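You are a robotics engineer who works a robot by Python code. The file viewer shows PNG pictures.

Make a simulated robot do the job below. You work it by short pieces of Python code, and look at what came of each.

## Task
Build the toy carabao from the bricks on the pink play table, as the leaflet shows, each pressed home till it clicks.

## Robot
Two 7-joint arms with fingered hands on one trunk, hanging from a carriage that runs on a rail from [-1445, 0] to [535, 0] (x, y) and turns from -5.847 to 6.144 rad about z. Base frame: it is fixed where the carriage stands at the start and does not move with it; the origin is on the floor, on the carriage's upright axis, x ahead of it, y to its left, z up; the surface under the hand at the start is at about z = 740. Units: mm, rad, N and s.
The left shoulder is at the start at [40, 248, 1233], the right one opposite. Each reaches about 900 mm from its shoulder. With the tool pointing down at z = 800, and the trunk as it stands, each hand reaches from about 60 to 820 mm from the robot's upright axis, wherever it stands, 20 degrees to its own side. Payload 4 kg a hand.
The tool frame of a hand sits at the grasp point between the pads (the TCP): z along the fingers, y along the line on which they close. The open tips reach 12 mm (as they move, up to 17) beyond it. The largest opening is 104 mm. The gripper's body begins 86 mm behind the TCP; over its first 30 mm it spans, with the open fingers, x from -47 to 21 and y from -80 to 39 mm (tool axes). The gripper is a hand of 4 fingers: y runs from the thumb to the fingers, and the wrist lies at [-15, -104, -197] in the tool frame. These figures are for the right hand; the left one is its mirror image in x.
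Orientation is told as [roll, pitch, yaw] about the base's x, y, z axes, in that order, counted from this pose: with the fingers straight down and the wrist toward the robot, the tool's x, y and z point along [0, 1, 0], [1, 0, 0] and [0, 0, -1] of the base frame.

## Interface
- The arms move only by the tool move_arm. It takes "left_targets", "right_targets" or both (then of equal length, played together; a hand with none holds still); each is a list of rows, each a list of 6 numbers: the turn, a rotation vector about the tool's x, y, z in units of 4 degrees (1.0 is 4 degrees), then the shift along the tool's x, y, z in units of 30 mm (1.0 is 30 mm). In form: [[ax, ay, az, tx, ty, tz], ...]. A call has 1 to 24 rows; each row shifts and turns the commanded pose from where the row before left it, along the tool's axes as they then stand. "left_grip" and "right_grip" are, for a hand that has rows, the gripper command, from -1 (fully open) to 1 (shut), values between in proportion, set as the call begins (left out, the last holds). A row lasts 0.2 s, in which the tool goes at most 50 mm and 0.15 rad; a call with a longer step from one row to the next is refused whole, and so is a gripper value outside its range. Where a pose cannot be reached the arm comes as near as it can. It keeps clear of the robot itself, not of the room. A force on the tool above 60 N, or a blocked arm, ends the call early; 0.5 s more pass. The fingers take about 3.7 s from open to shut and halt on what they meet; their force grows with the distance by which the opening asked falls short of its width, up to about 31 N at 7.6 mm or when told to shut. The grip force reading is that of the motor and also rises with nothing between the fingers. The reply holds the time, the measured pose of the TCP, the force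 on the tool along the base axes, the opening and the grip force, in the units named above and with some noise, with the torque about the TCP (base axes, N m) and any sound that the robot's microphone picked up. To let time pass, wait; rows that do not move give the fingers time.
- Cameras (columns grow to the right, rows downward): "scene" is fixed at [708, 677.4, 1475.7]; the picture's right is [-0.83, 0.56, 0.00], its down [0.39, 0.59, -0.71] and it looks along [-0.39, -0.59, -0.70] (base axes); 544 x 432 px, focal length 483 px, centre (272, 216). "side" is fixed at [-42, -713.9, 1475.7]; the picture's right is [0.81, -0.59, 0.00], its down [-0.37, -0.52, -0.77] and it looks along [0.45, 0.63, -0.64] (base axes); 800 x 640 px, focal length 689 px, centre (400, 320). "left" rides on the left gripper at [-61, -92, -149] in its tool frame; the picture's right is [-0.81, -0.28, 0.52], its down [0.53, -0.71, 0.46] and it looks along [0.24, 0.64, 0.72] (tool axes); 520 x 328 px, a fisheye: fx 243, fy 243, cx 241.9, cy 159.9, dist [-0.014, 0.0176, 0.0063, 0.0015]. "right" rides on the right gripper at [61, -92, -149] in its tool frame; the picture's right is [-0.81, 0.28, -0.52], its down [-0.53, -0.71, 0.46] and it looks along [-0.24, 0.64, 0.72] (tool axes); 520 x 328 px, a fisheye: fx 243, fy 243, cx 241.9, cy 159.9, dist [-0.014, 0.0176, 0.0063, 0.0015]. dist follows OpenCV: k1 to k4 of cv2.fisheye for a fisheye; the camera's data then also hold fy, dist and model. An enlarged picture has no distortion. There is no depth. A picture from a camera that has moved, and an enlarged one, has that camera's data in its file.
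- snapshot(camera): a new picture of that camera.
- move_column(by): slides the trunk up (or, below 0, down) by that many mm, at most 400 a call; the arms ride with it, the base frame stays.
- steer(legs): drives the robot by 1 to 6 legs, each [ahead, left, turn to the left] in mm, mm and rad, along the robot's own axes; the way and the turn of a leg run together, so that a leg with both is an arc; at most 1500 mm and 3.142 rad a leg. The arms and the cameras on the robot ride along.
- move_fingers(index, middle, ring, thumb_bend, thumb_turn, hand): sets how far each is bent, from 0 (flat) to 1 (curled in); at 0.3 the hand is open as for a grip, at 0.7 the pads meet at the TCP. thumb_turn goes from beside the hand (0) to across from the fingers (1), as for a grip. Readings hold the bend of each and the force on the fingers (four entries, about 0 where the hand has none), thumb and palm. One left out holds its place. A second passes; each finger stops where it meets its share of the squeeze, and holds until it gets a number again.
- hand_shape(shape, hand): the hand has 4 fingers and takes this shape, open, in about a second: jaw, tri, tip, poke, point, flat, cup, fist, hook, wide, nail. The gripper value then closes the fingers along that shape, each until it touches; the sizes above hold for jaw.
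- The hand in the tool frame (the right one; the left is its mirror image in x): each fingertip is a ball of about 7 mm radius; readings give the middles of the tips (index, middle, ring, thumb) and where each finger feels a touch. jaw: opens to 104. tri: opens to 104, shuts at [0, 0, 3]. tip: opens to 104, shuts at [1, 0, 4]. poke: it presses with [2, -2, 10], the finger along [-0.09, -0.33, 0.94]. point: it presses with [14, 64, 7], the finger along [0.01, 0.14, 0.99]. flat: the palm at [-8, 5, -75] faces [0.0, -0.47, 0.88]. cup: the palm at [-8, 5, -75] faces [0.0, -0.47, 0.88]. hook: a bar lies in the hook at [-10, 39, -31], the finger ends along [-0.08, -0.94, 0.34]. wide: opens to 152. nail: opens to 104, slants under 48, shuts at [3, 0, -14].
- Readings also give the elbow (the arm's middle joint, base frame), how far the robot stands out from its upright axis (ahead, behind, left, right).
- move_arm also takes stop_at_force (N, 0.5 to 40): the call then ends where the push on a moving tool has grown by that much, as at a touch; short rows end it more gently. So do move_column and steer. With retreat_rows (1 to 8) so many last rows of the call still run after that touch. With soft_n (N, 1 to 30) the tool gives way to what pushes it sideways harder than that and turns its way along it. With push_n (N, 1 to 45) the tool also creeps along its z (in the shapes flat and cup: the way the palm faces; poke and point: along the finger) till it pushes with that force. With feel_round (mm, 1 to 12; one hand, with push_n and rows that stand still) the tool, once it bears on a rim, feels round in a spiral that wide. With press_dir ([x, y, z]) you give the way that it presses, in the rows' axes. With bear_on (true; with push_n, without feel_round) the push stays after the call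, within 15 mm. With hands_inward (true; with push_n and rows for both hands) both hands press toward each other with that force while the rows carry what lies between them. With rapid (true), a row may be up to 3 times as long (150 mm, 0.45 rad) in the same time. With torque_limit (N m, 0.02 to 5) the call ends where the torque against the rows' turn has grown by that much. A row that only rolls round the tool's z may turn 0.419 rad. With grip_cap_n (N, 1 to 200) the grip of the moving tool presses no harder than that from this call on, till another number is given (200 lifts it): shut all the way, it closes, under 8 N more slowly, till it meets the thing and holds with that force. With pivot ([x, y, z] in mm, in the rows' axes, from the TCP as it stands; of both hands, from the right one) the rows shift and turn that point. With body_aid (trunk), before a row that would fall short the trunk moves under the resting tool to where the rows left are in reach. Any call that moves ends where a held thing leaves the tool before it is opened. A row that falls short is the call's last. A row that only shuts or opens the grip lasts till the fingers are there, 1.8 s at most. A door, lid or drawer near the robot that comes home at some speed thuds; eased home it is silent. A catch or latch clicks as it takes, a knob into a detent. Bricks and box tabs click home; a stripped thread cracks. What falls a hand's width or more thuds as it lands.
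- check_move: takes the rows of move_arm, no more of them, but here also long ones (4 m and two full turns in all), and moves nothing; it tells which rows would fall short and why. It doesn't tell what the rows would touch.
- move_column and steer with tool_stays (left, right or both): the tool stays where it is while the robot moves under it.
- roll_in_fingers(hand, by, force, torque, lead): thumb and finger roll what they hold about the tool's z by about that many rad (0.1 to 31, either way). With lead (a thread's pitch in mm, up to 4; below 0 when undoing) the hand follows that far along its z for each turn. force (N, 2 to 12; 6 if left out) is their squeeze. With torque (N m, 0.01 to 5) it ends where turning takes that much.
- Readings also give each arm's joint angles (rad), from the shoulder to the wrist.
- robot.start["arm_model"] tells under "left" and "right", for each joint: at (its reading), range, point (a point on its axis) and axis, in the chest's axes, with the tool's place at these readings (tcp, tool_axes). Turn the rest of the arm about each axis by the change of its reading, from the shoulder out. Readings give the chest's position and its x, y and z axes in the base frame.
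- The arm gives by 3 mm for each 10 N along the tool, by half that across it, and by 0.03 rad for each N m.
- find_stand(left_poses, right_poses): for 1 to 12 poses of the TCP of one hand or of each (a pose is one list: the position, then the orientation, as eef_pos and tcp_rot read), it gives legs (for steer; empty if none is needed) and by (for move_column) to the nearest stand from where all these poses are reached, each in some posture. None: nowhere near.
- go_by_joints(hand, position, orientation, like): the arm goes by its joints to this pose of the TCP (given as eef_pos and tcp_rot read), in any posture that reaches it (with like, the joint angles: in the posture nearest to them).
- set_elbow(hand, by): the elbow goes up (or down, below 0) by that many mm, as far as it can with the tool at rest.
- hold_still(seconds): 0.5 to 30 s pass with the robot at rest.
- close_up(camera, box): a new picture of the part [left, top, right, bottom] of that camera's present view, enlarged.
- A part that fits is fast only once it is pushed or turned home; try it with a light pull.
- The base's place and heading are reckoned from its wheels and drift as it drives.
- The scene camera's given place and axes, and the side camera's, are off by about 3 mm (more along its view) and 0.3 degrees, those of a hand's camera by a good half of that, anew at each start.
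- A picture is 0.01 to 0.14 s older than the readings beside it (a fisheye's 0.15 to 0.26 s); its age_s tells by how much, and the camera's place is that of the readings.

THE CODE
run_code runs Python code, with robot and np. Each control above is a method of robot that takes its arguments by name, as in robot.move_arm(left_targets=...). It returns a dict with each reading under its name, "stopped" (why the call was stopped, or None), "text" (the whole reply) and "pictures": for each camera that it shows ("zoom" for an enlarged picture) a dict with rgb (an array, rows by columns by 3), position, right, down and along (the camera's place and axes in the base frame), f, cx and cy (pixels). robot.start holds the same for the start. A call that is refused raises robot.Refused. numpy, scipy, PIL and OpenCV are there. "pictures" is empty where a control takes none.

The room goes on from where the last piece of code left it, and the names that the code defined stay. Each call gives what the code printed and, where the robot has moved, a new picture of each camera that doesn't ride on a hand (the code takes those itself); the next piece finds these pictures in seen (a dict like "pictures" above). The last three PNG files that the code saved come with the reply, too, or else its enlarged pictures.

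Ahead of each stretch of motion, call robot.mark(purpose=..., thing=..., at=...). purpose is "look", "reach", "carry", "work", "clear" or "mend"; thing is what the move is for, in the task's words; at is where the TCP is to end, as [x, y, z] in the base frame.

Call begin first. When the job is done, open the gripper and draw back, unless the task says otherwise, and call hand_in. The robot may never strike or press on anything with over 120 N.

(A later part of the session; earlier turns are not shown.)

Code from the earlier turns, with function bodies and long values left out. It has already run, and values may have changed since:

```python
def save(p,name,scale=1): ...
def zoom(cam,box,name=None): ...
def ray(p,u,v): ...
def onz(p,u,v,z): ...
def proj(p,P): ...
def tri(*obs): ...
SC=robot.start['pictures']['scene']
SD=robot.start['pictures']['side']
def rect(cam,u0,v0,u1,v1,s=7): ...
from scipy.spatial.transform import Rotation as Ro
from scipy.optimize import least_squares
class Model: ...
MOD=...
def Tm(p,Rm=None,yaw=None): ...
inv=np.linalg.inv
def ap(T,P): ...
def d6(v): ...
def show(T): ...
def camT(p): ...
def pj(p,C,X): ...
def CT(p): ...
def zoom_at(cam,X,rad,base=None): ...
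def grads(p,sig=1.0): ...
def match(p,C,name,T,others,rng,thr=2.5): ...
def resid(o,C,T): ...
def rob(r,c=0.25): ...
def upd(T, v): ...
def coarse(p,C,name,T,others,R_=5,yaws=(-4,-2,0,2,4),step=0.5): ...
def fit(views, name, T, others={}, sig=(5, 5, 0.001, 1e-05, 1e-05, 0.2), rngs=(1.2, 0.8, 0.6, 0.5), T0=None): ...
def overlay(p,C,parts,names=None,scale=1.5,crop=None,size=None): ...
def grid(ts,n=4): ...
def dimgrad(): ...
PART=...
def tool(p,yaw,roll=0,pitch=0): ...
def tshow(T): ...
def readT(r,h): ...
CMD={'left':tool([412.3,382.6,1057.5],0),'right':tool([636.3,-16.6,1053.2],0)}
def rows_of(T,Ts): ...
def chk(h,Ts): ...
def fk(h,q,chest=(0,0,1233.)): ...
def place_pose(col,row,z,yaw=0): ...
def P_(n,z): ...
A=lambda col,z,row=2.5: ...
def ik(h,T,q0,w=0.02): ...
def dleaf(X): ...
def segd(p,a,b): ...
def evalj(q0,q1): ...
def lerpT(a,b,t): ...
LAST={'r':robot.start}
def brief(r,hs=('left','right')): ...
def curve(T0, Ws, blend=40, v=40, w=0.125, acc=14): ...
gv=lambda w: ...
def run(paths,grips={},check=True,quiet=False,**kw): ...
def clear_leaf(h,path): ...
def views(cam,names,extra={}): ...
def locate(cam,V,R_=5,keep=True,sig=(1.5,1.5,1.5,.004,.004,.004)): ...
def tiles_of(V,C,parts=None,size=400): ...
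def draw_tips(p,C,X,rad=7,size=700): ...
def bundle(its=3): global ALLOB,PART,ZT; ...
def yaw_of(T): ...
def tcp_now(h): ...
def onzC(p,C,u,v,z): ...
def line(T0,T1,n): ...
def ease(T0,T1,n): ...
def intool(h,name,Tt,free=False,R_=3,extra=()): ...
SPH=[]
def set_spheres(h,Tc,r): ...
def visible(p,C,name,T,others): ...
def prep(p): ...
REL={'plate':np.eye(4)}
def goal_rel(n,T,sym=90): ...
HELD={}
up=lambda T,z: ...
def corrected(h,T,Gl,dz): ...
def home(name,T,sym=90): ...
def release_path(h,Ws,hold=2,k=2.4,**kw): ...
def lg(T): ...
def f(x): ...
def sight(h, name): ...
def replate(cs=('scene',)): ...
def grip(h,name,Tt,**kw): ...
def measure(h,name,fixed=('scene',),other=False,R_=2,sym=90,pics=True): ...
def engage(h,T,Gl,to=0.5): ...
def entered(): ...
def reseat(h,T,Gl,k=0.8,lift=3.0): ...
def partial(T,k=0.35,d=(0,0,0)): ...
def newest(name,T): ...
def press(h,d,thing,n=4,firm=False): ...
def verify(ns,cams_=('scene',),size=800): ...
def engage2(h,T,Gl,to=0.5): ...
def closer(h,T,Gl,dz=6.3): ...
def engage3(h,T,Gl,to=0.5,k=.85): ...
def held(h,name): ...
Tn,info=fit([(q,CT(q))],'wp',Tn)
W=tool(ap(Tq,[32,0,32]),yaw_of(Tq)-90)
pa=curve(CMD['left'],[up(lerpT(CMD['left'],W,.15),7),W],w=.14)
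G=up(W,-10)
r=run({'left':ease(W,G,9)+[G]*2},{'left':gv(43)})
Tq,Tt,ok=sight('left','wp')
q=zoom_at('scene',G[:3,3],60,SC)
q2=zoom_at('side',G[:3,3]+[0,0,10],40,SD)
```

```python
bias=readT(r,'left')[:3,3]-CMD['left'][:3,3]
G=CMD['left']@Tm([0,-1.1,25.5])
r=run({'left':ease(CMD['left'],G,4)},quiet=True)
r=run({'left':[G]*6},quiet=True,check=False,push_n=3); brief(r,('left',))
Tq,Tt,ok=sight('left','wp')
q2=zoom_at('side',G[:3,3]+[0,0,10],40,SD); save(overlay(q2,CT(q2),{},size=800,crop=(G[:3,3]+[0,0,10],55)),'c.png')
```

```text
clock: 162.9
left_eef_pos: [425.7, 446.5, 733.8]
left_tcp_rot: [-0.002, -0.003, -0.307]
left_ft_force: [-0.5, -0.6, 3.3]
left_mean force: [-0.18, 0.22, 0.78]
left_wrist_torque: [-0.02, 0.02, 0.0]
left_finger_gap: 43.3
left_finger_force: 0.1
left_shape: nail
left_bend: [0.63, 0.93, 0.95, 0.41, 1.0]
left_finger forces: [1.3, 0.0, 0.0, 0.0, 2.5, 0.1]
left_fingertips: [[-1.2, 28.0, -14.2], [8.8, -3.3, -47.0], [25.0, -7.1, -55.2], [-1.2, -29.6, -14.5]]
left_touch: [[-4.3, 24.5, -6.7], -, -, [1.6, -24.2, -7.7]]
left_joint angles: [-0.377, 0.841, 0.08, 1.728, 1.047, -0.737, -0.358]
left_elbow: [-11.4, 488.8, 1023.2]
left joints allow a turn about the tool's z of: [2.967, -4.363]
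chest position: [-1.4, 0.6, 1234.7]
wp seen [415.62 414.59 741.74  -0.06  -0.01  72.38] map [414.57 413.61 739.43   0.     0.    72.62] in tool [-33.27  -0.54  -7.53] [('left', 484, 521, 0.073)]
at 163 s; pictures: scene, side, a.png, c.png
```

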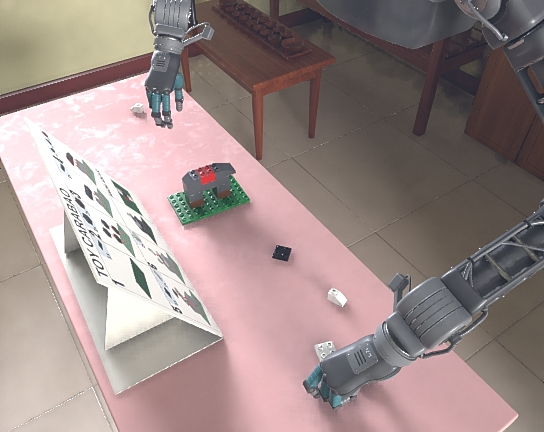

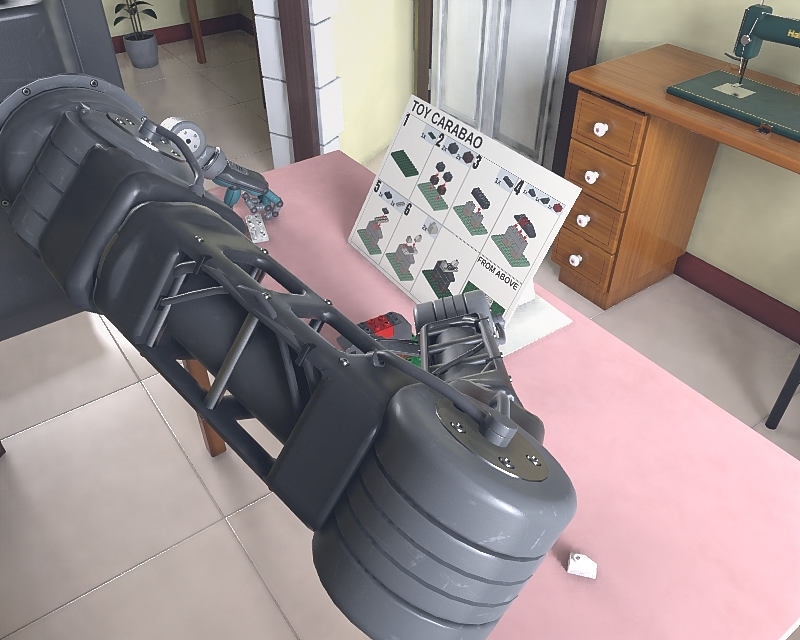

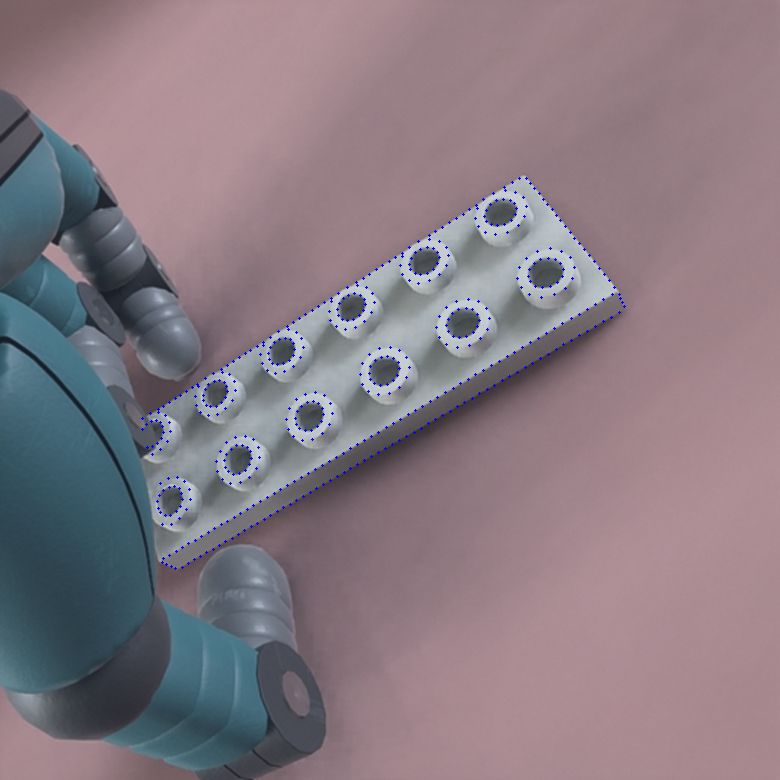

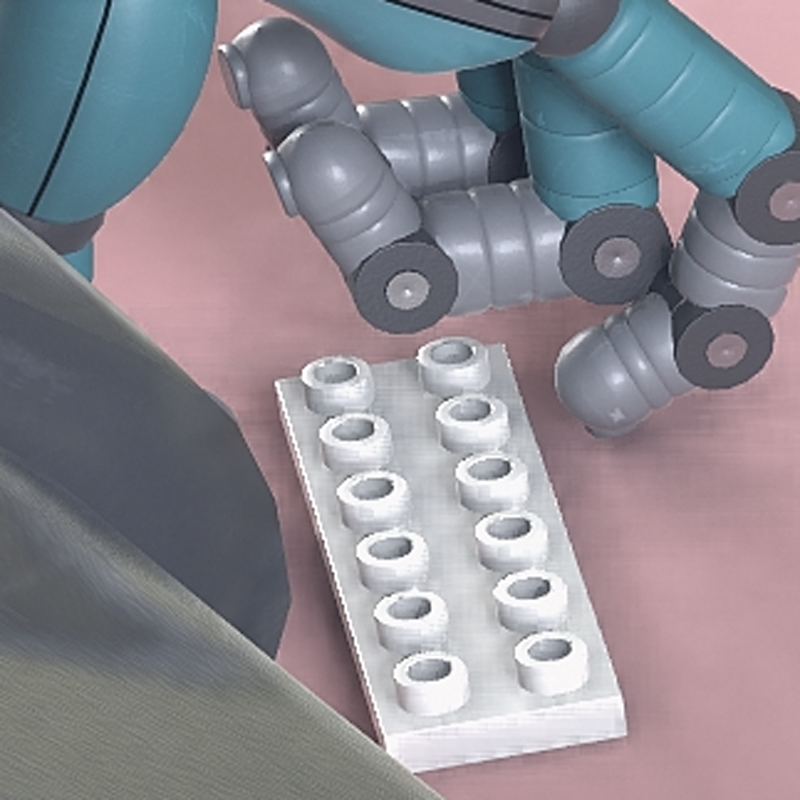

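```python
r=run({'left':[G]*9},{'left':1.0},quiet=True,check=False,push_n=3,grip_cap_n=5); brief(r,('left',))
HELD['left']=Tt; held('left','wp')
q2=zoom_at('side',G[:3,3]+[0,0,10],40,SD); save(overlay(q2,CT(q2),{},size=800,crop=(G[:3,3]+[0,0,10],55)),'c.png')
```

```text
clock: 166.1
left_eef_pos: [426.1, 446.2, 732.7]
left_tcp_rot: [0.0, -0.001, -0.307]
left_ft_force: [-0.6, 1.0, 2.1]
left_mean force: [-0.8, 0.82, 3.39]
left_wrist_torque: [0.01, 0.0, -0.01]
left_finger_gap: 27.5
left_finger_force: 5.0
left_shape: nail
left_bend: [0.72, 0.99, 1.0, 0.5, 1.0]
left_finger forces: [6.7, 0.1, 0.0, 0.0, 6.7, 0.0]
left_fingertips: [[-3.1, 18.4, -14.0], [9.0, -4.3, -56.5], [24.7, -5.9, -64.2], [-1.4, -25.2, -14.7]]
left_touch: [[-1.5, 13.7, -10.1], -, -, [0.5, -19.6, -9.3]]
left_joint angles: [-0.375, 0.841, 0.08, 1.728, 1.045, -0.738, -0.356]
left_elbow: [-11.4, 488.8, 1023.2]
left joints allow a turn about the tool's z of: [2.967, -4.363]
chest position: [-1.5, 0.9, 1234.6]
wp in tool [-34.84  -4.69  -7.98] world [410.77 414.94 741.84  -0.12   0.1   72.05] [('left', 462, 493, 0.07)] [6.7, 0.1, 0.0, 0.0, 6.7, 0.0]
tips in part frame [[31.8, -23.0, 6.1], [43.7, -0.2, 48.6], [33.3, 20.7, 6.8]]
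at 166 s; pictures: scene, side, g.png, c.png
```

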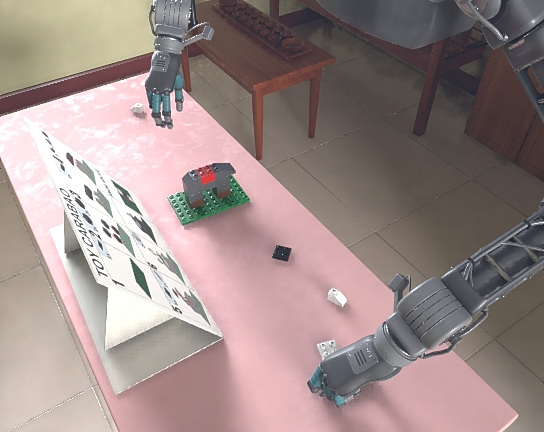

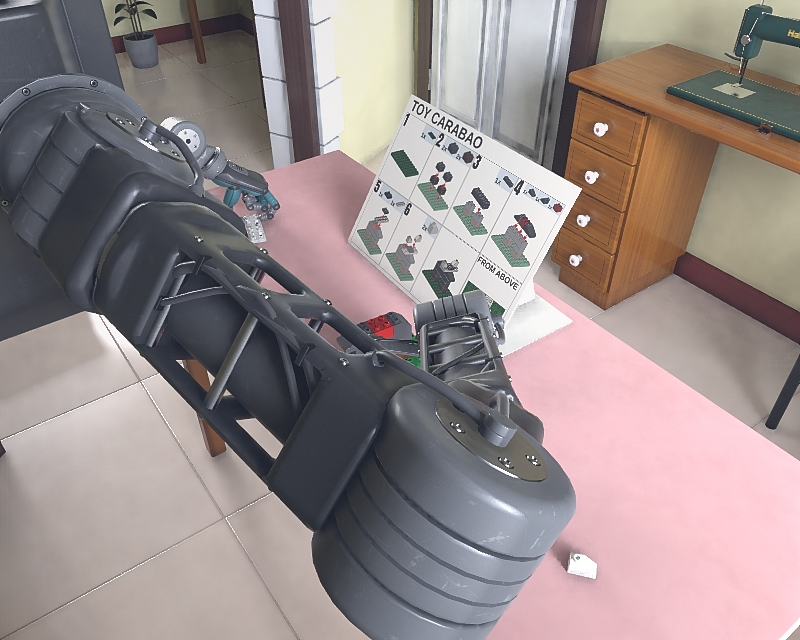

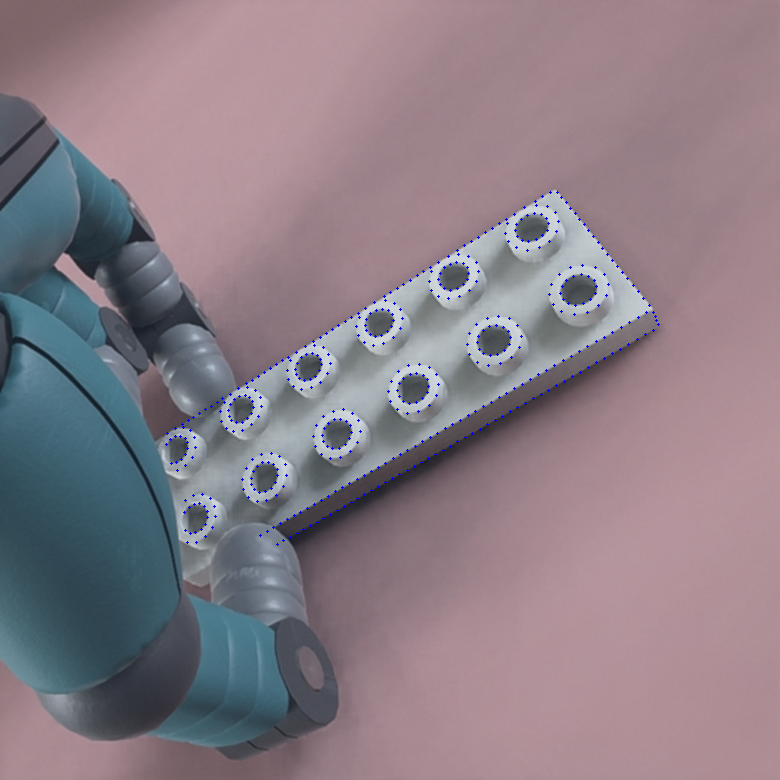

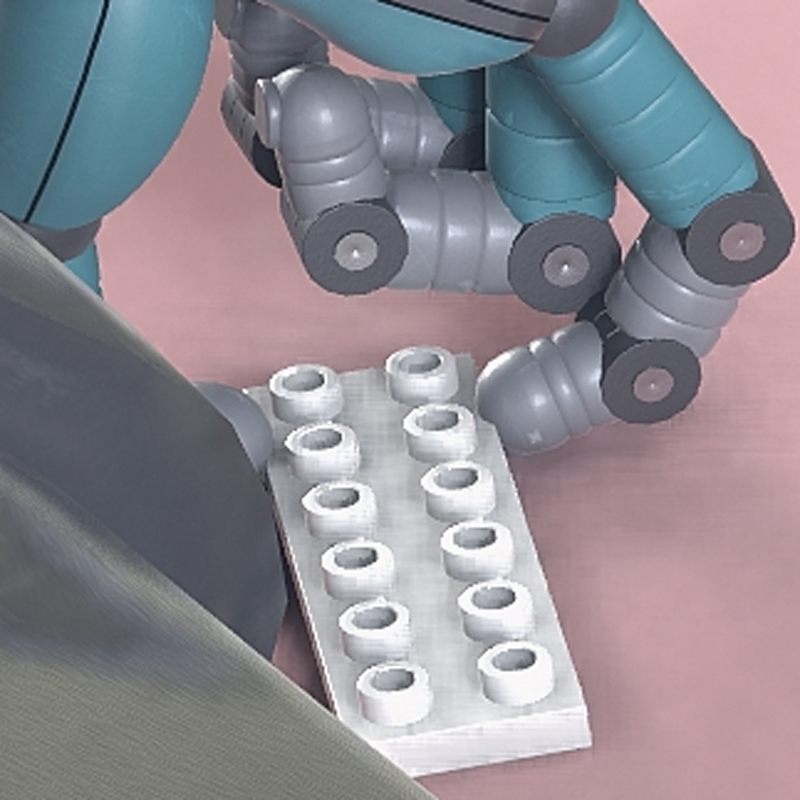

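```python
robot.mark(purpose='carry',thing='white plate',at=A(3.5,820,4.5).tolist())
CMD['left']=G=up(G,r['left_eef_pos'][2]-bias[2]-1.0-G[2,3])
r=run({'left':[up(G,6),up(G,14),up(G,20),up(G,20),up(G,20)]},quiet=True,check=False); print(r['left_eef_pos'],tshow(CMD['left']),bias)
held('left','wp')
q2=zoom_at('side',G[:3,3]+[0,0,25],40,SD); save(overlay(q2,CT(q2),{},size=800,crop=(G[:3,3]+[0,0,25],55)),'c.png')
```

```text
[426.2, 446.1, 753.4] [424.66 446.97 750.5    0.     0.   -17.68] [ 1.99 -0.43  1.2 ]
wp in tool [-34.49  -4.37  -4.12] world [412.16 414.99 756.82   0.49  -5.3   72.44] [('left', 474, 501, 0.071)] [4.9, 0.1, 0.0, 0.1, 4.8, 0.1]
tips in part frame [[32.2, -22.7, 7.2], [48.4, -1.5, 47.9], [33.9, 20.9, 7.3]]
at 167 s; pictures: scene, side, g.png, c.png
```

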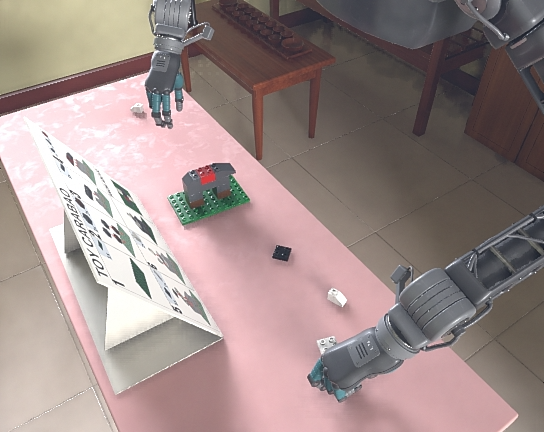

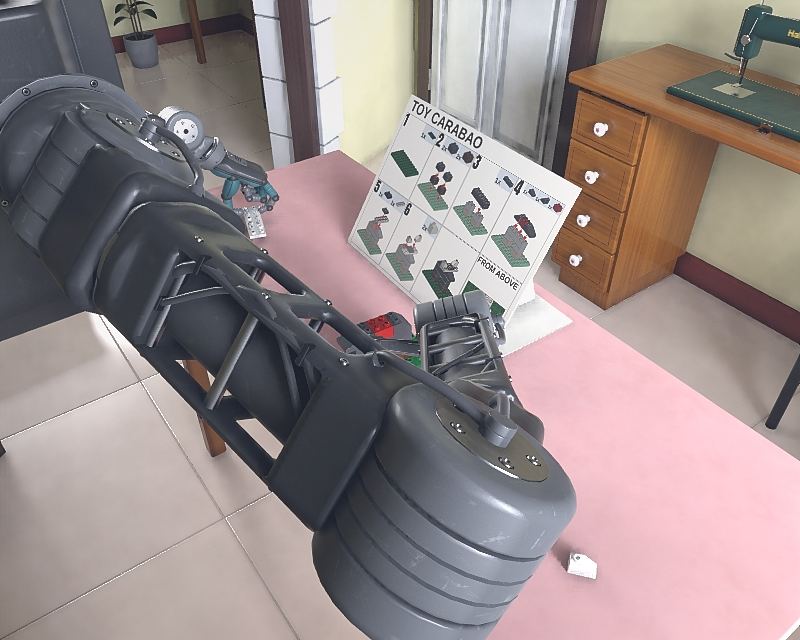

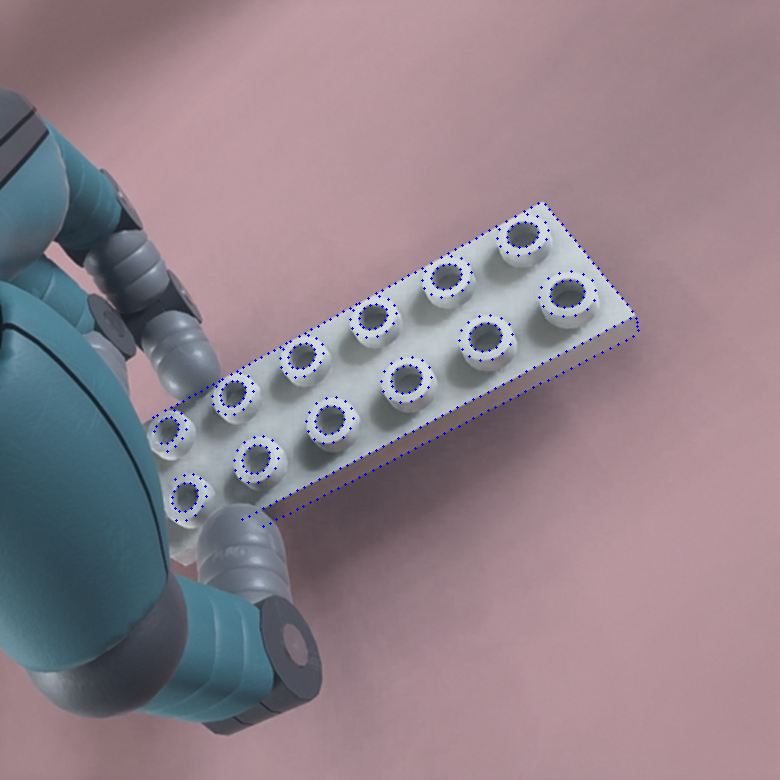

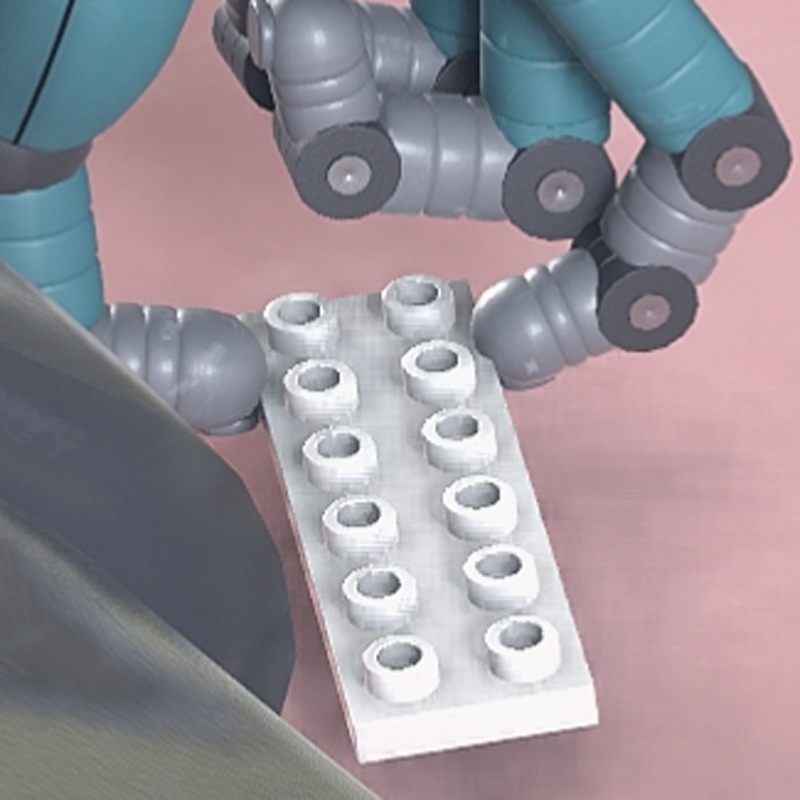

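```python
r=robot.hold_still(seconds=0.8); LAST['r']=r; print(r['left_eef_pos'],r['left_finger_gap'],r.get('left_touch'))
held('left','wp')
```

```text
[426.2, 446.2, 753.3] 26.2 [[-1.3, 12.5, -10.1], None, None, [-0.2, -18.7, -9.5]]
wp in tool [-34.14  -4.83  -3.51] world [411.92 415.59 756.1    0.25  -5.93  71.44] [('left', 481, 504, 0.069)] [5.0, 0.0, 0.0, 0.0, 4.9, 0.1]
tips in part frame [[32.4, -22.6, 7.4], [48.6, -1.0, 48.6], [33.3, 21.0, 7.7]]
at 168 s; pictures: scene, side, g.png
```

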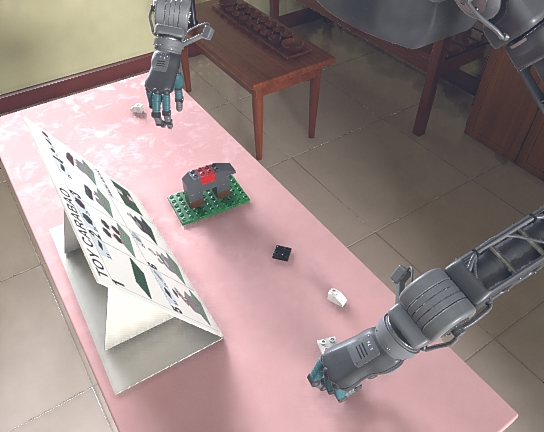

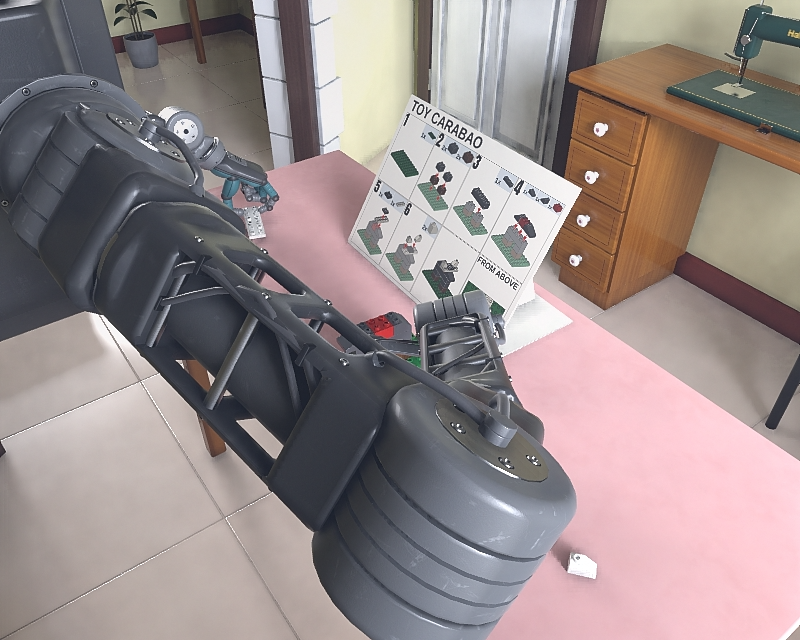

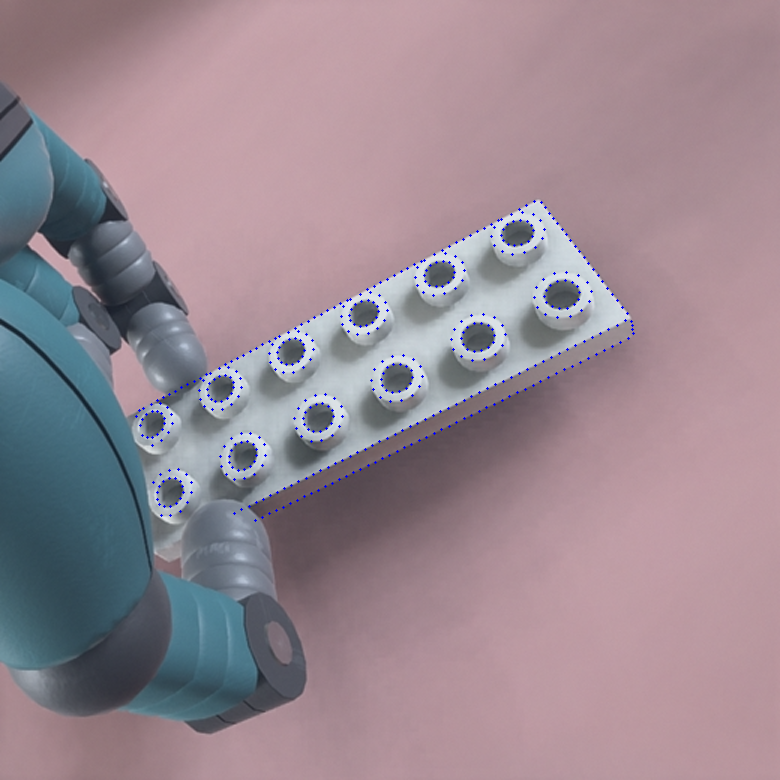

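```python
CMD['left']=up(CMD['left'],r['left_eef_pos'][2]-bias[2]-CMD['left'][2,3])
H=Tm([2,2.5,.5])@place_pose(3.5,2.5,83.2+14,90)@inv(HELD['left']); print(tshow(H))
M1=Tm([412,230,772],lerpT(CMD['left'],H,.5)[:3,:3]); M2=Tm([4,85,15])@H
pa=curve(CMD['left'],[M1,M2,up(H,9),H],blend=50,acc=9,v=36)+[H]*2; print([tshow(x)[[0,1,2,5]].round().tolist() for x in pa],clear_leaf('left',pa))
r=run({'left':pa},quiet=True)
held('left','wp')
T,Gl=measure('left','wp',other=True,sym=90)
```

```text
[383.32 -21.61 830.17  -5.87  -0.25  -4.59]
[[424.0, 443.0, 752.0, -18.0], [424.0, 430.0, 754.0, -17.0], [422.0, 408.0, 756.0, -16.0], [421.0, 377.0, 758.0, -16.0], [419.0, 343.0, 762.0, -15.0], [417.0, 308.0, 765.0, -13.0], [414.0, 273.0, 768.0, -12.0], [412.0, 239.0, 774.0, -11.0], [408.0, 205.0, 784.0, -10.0], [404.0, 173.0, 797.0, -9.0], [399.0, 141.0, 811.0, -8.0], [394.0, 110.0, 825.0, -6.0], [390.0, 77.0, 837.0, -5.0], [387.0, 42.0, 842.0, -5.0], [385.0, 12.0, 841.0, -5.0], [384.0, -10.0, 839.0, -5.0], [383.0, -22.0, 835.0, -5.0], [383.0, -22.0, 830.0, -5.0], [383.0, -22.0, 830.0, -5.0], [383.0, -22.0, 830.0, -5.0]] 76.63306063830181
wp in tool [-33.56  -4.69  -1.63] world [376.16 -56.27 836.68  -0.47  -2.52  84.18] [('left', 484, 508, 0.074)] [5.1, 0.0, 0.0, 0.0, 5.1, 0.0]
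tips in part frame [[32.4, -22.6, 7.5], [50.5, -1.5, 48.3], [33.3, 21.1, 8.4]]
fit [('left', 'plate', 1007, 0.13), ('left', 'wp', 472, 0.09), ('right', 'plate', 728, 0.11), ('right', 'wp', 528, 0.08), ('scene', 'plate', 1330, 0.09), ('scene', 'wp', 114, 0.18), ('left', 'plate', 838, 0.1), ('right', 'plate', 1210, 0.1)]
plate [389.71 -58.88 739.43   0.     0.    -5.54] moved [ 0.   -0.1   0.06]
tcp by vision [383.36 -24.51 829.16  -6.08  -0.11  -4.64] minus cmd [ 0.04 -2.9  -1.01] in tool [-33.58  -4.89  -1.75]
wp minus goal (base axes, mm, deg): [ 2.01  0.13 11.81  2.41 -0.65 -0.16]
at 172 s; pictures: scene, side, g.png, a.png
```

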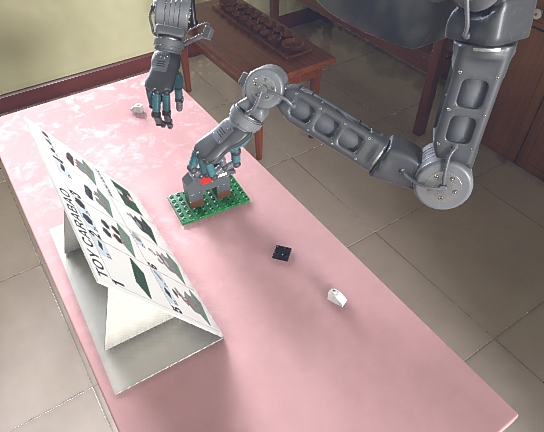

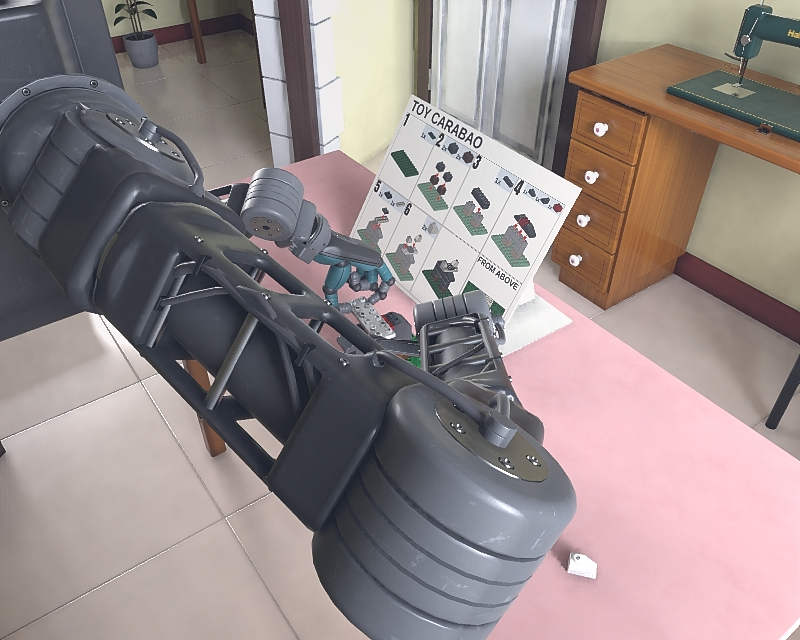

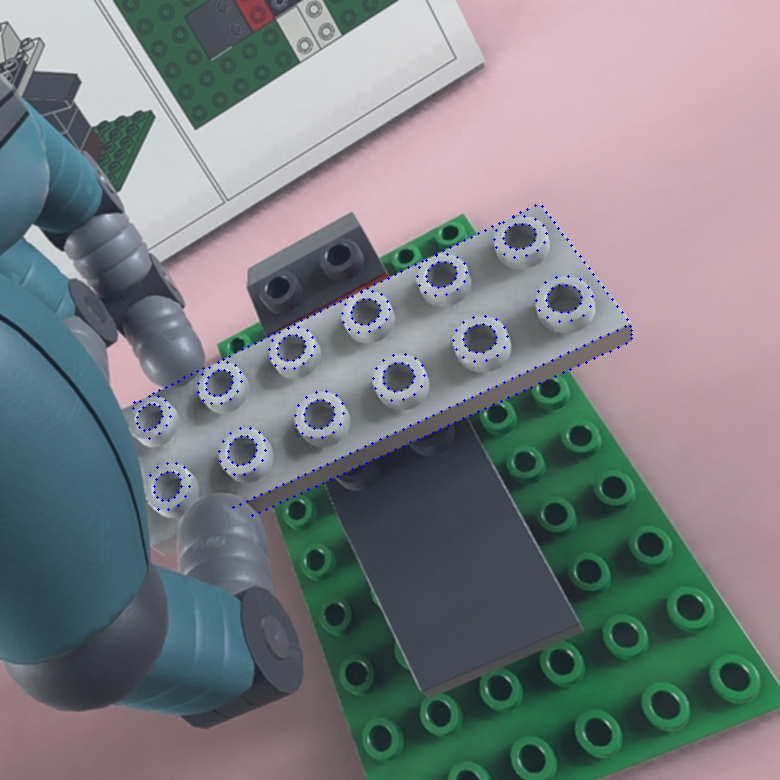

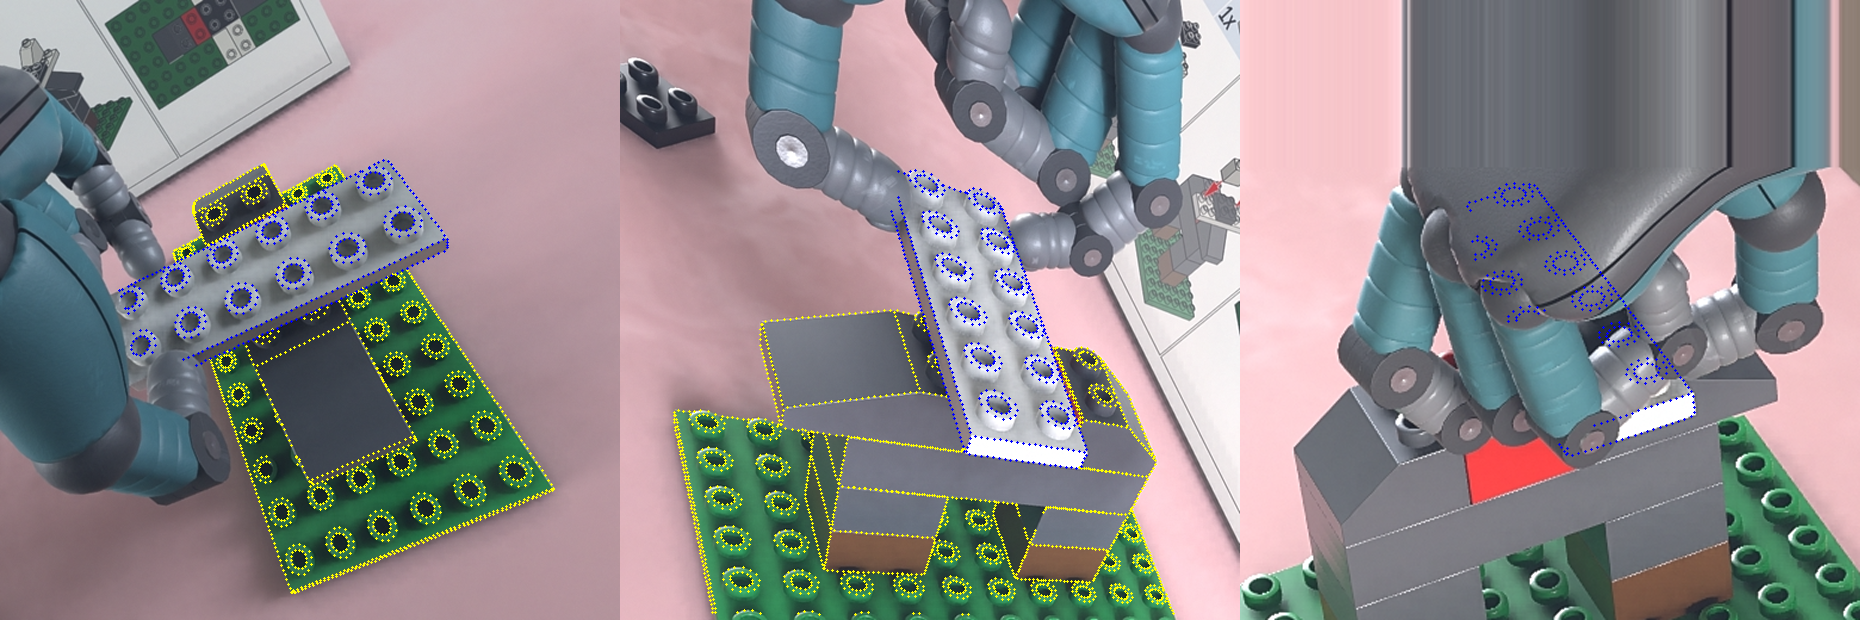

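```python
closer('left',T,Gl,6.6); T,Gl=measure('left','wp',other=True)
```

```text
fit [('left', 'plate', 979, 0.13), ('left', 'wp', 481, 0.09), ('right', 'plate', 779, 0.11), ('right', 'wp', 504, 0.08), ('scene', 'plate', 1339, 0.09), ('scene', 'wp', 105, 0.18), ('left', 'plate', 805, 0.1), ('right', 'plate', 1213, 0.1)]
plate [389.69 -58.87 739.43   0.     0.    -5.54] moved [-0.02  0.01  0.  ]
tcp by vision [381.35 -24.32 821.48  -8.27   0.11  -4.36] minus cmd [ 0.2  -2.38 -1.89] in tool [-33.23  -6.15  -0.79]
wp minus goal (base axes, mm, deg): [-1.03  0.8   4.42 -0.14 -4.84 -0.81]
at 173 s; pictures: scene, side, a.png
```

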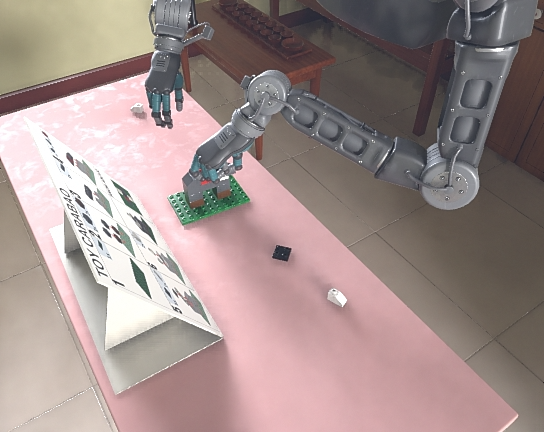

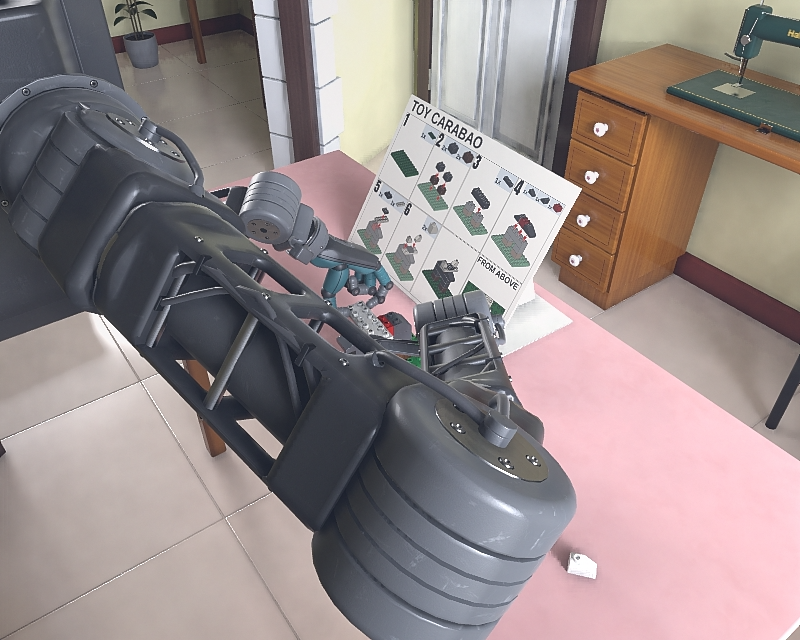

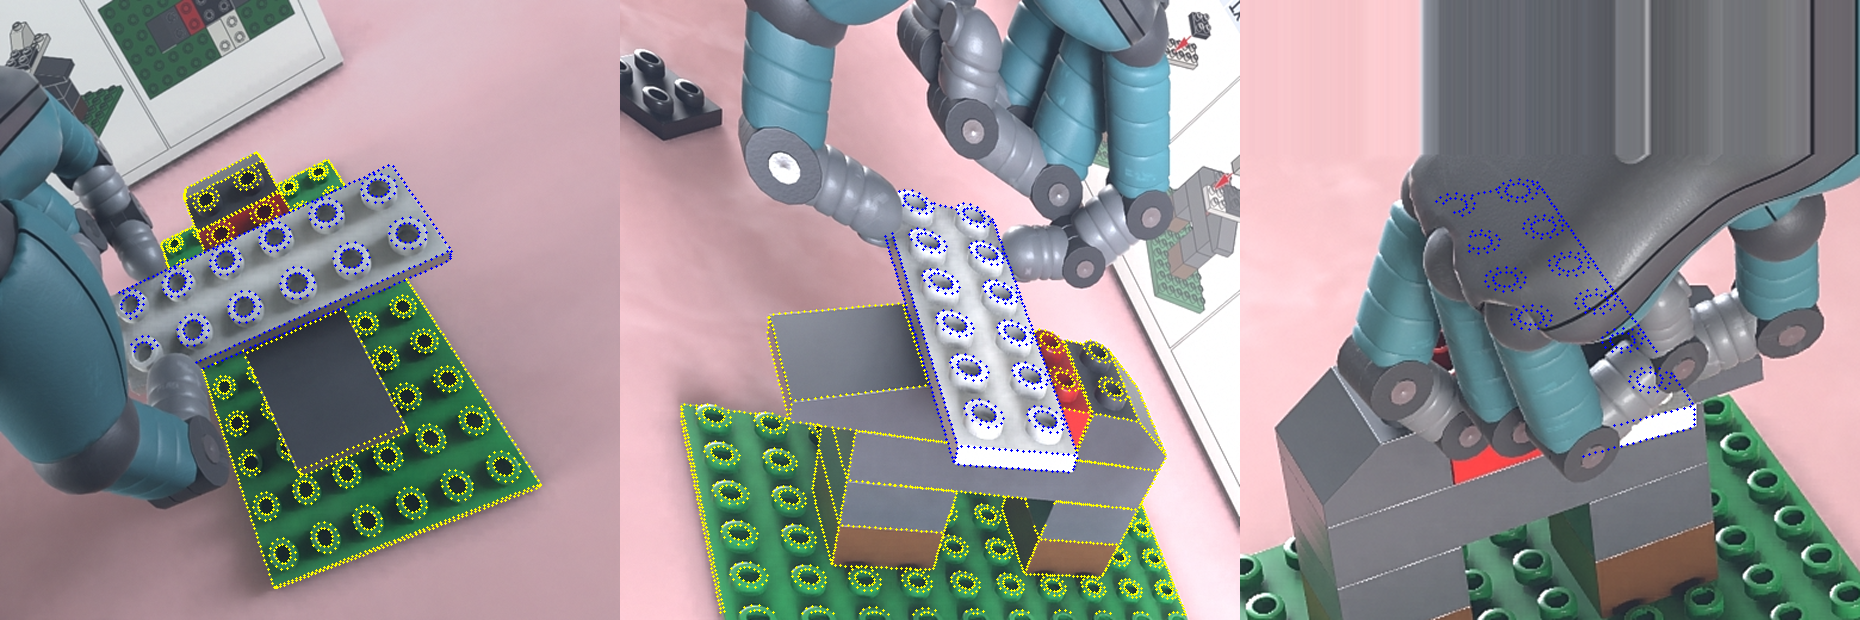

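```python
print(LAST['r']['left_finger forces'],LAST['r']['left_fingertips'],LAST['r'].get('left_touch'))
q=prep(zoom_at('side',T[:3,3],50,SD)); Tn,info=fit([(q,CT(q))],'wp',T,LAST['m']['parts'],sig=(1,1,1,.05,.05,.05)); print(show(inv(Gl)@Tn),show(inv(Gl)@T),info)
H=corrected('left',T,Gl,0)
pa=[lerpT(CMD['left'],up(H,4.6),.55),up(H,4.5),up(H,3.5),up(H,2.6),up(H,2.6),up(H,2.6)]
r=run({'left':pa},check=False,quiet=True); print(r['left_mean force'],r['left_finger forces'])
T,Gl=measure('left','wp',other=True)
```

```text
[5.4, 0.1, 0.0, 0.1, 5.8, 0.0] [[-3.2, 17.1, -13.7], [9.2, -2.8, -56.8], [25.7, -4.8, -64.7], [-1.4, -25.3, -15.4]] [[0.4, 12.7, -9.4], None, None, [1.8, -20.0, -8.6]]
[ 1.04  1.22  4.63 -4.51 -0.71 -0.57] [ 0.69  1.1   4.42 -4.83 -0.36 -0.79] [('side', 480, 557, 0.059)]
[0.22, 0.27, 0.18] [4.9, 0.0, 0.1, 0.0, 5.4, 0.0]
fit [('left', 'plate', 1019, 0.13), ('left', 'wp', 468, 0.09), ('right', 'plate', 872, 0.11), ('right', 'wp', 519, 0.09), ('scene', 'plate', 1350, 0.09), ('scene', 'wp', 105, 0.26), ('left', 'plate', 930, 0.19), ('right', 'plate', 1210, 0.1)]
plate [389.07 -58.78 739.43   0.     0.    -5.41] moved [-0.62  0.09  0.13]
tcp by vision [380.71 -25.01 819.34  -8.66   5.14  -3.65] minus cmd [-0.65 -2.4  -1.62] in tool [-33.17  -6.01  -1.2 ]
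wp minus goal (base axes, mm, deg): [ 0.07  0.07  3.4  -0.35 -0.07  0.03]
at 175 s; pictures: scene, side, a.png
```

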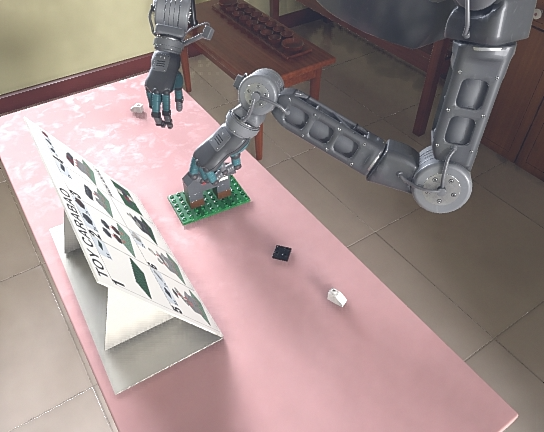

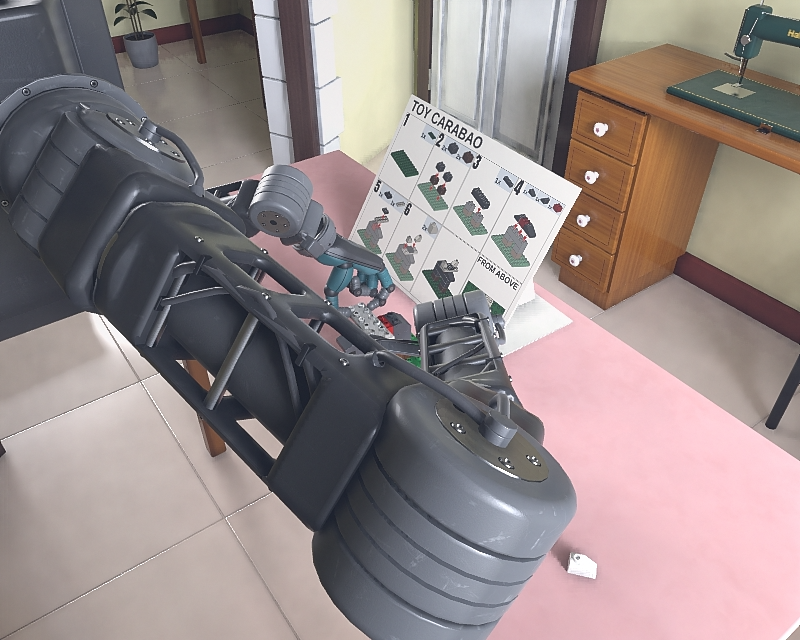

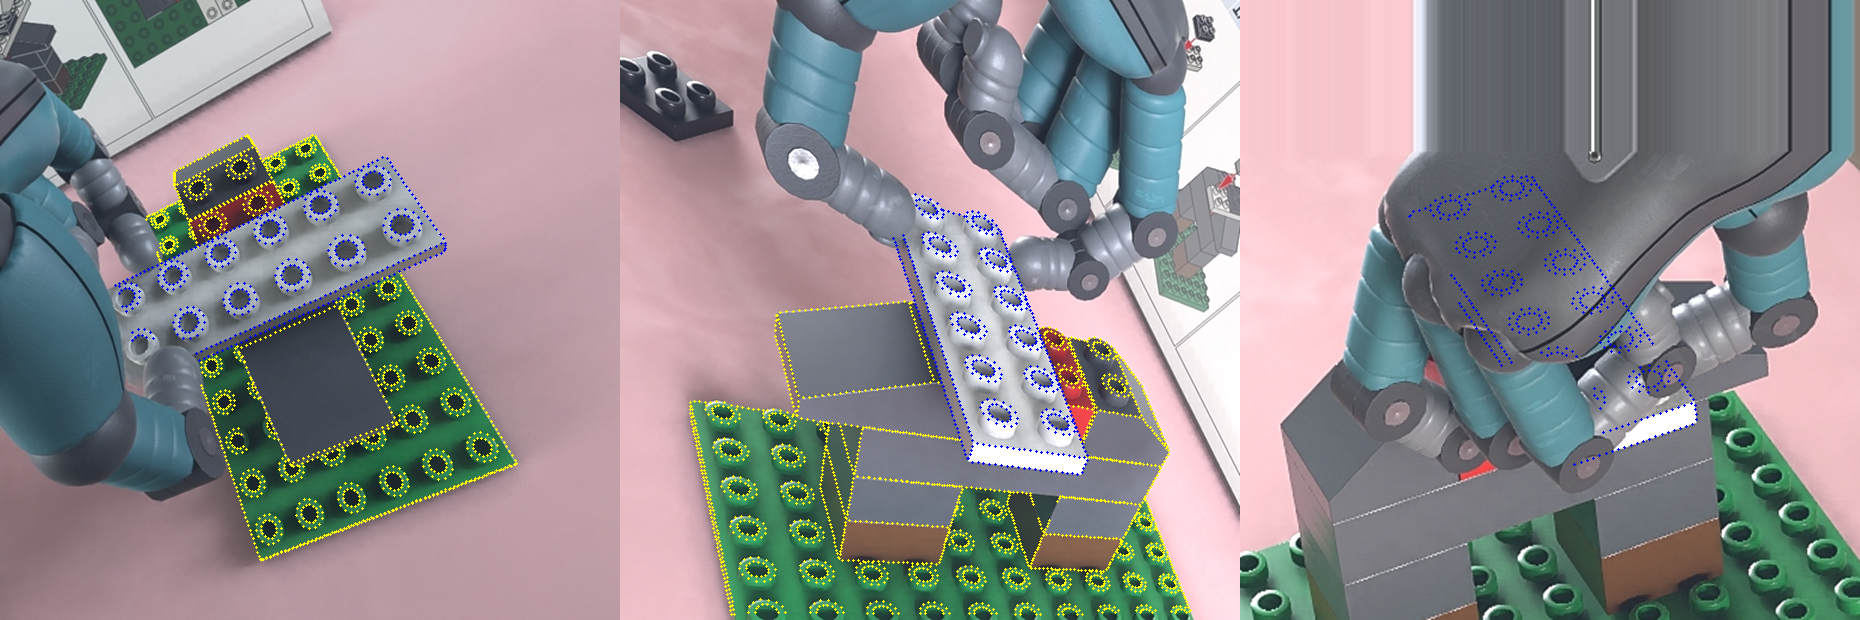

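```python
def look(name,T,cs=('right','left','scene','side'),pics=True,sym=90):
    SPH.clear(); oth={n:PART[n] for n in REL}; oth[name]=T; vs=[]
    q=prep(zoom_at('scene',PART['plate'][:3,3]+[0,0,30],70,SC)); Pl=coarse(q,CT(q),'plate',PART['plate'],oth,3,yaws=(-1,0,1)); Pl,_=fit([(q,CT(q))],'plate',Pl,oth,rngs=(.8,.5))
    D=Pl@inv(PART['plate']); PART.update({n:Pl@R_ for n,R_ in REL.items()}); T=D@T; oth={n:PART[n] for n in REL}; oth[name]=T
    for c in cs:
        if c in('left','right'):
            bb=robot.snapshot(camera=c)['pictures'][c]; w=prep(zoom_at(c,Pl[:3,3]+[0,0,30],80,bb)); C=CT(w)
            Pc=coarse(w,C,'plate',Pl,oth,5,yaws=(0,)); Pc,_=fit([(w,C)],'plate',Pc,oth,sig=(3,3,2,.005,.005,.03)); C=Pl@inv(Pc)@C; sC=np.array([2,2,2,.01,.01,.01])
            for rg in(.8,.5):
                ob=[o for o in [match(w,C,n,PART[n],oth,rg) for n in REL] if len(o['idx'])>5]
                x=least_squares(lambda x:np.concatenate([rob(resid(o,C@d6(x*sC),PART[o['name']]))*min(.5,np.sqrt(100/len(o['idx']))) for o in ob]+[x]),np.zeros(6),method='lm').x; C=C@d6(x*sC)
            vs.append((prep(zoom_at(c,T[:3,3],55,bb)),C))
        else:
            q=prep(zoom_at(c,T[:3,3],55,{'scene':SC,'side':SD}[c])); vs.append((q,CT(q)))
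    T,info=fit(vs,name,T,oth,sig=(1,1,2,.05,.05,.05),rngs=(2,1.2,.8,.5)); Gl=Pl@goal_rel(name,T,sym)
    print('plate',show(Pl)[[0,1,5]],name,'minus goal',np.r_[T[:3,3]-Gl[:3,3],np.degrees(Ro.from_matrix(T[:3,:3]@Gl[:3,:3].T).as_rotvec())],info)
    if pics: save(grid([overlay(q,C,dict(oth,**{name:T}),[name],size=600,crop=(T[:3,3],55)) for q,C in vs],min(len(vs),3)),'a.png')
    LAST['vs']=vs; PART[name]=T; return T,Gl
robot.mark(purpose='clear',thing='white plate',at=CMD['left'][:3,3].tolist())
r=run({'left':[CMD['left']]},{'left':gv(44)},check=False,quiet=True); print(r['clock'],r['left_finger_gap'],r['left_fingertips'])
T,Gl=look('wp',T,('right','left','side'))
```

```text
176.1 42.7 [[-1.4, 28.7, -13.7], [9.3, -4.1, -47.3], [24.7, -6.7, -55.4], [-1.0, -30.1, -15.1]]
plate [388.98 -58.69  -5.41] wp minus goal [ 0.16 -0.    3.48 -1.13  0.79  0.16] [('right', 534, 573, 0.129), ('left', 508, 553, 0.047), ('side', 506, 587, 0.132)]
at 176 s; pictures: scene, side, a.png
```

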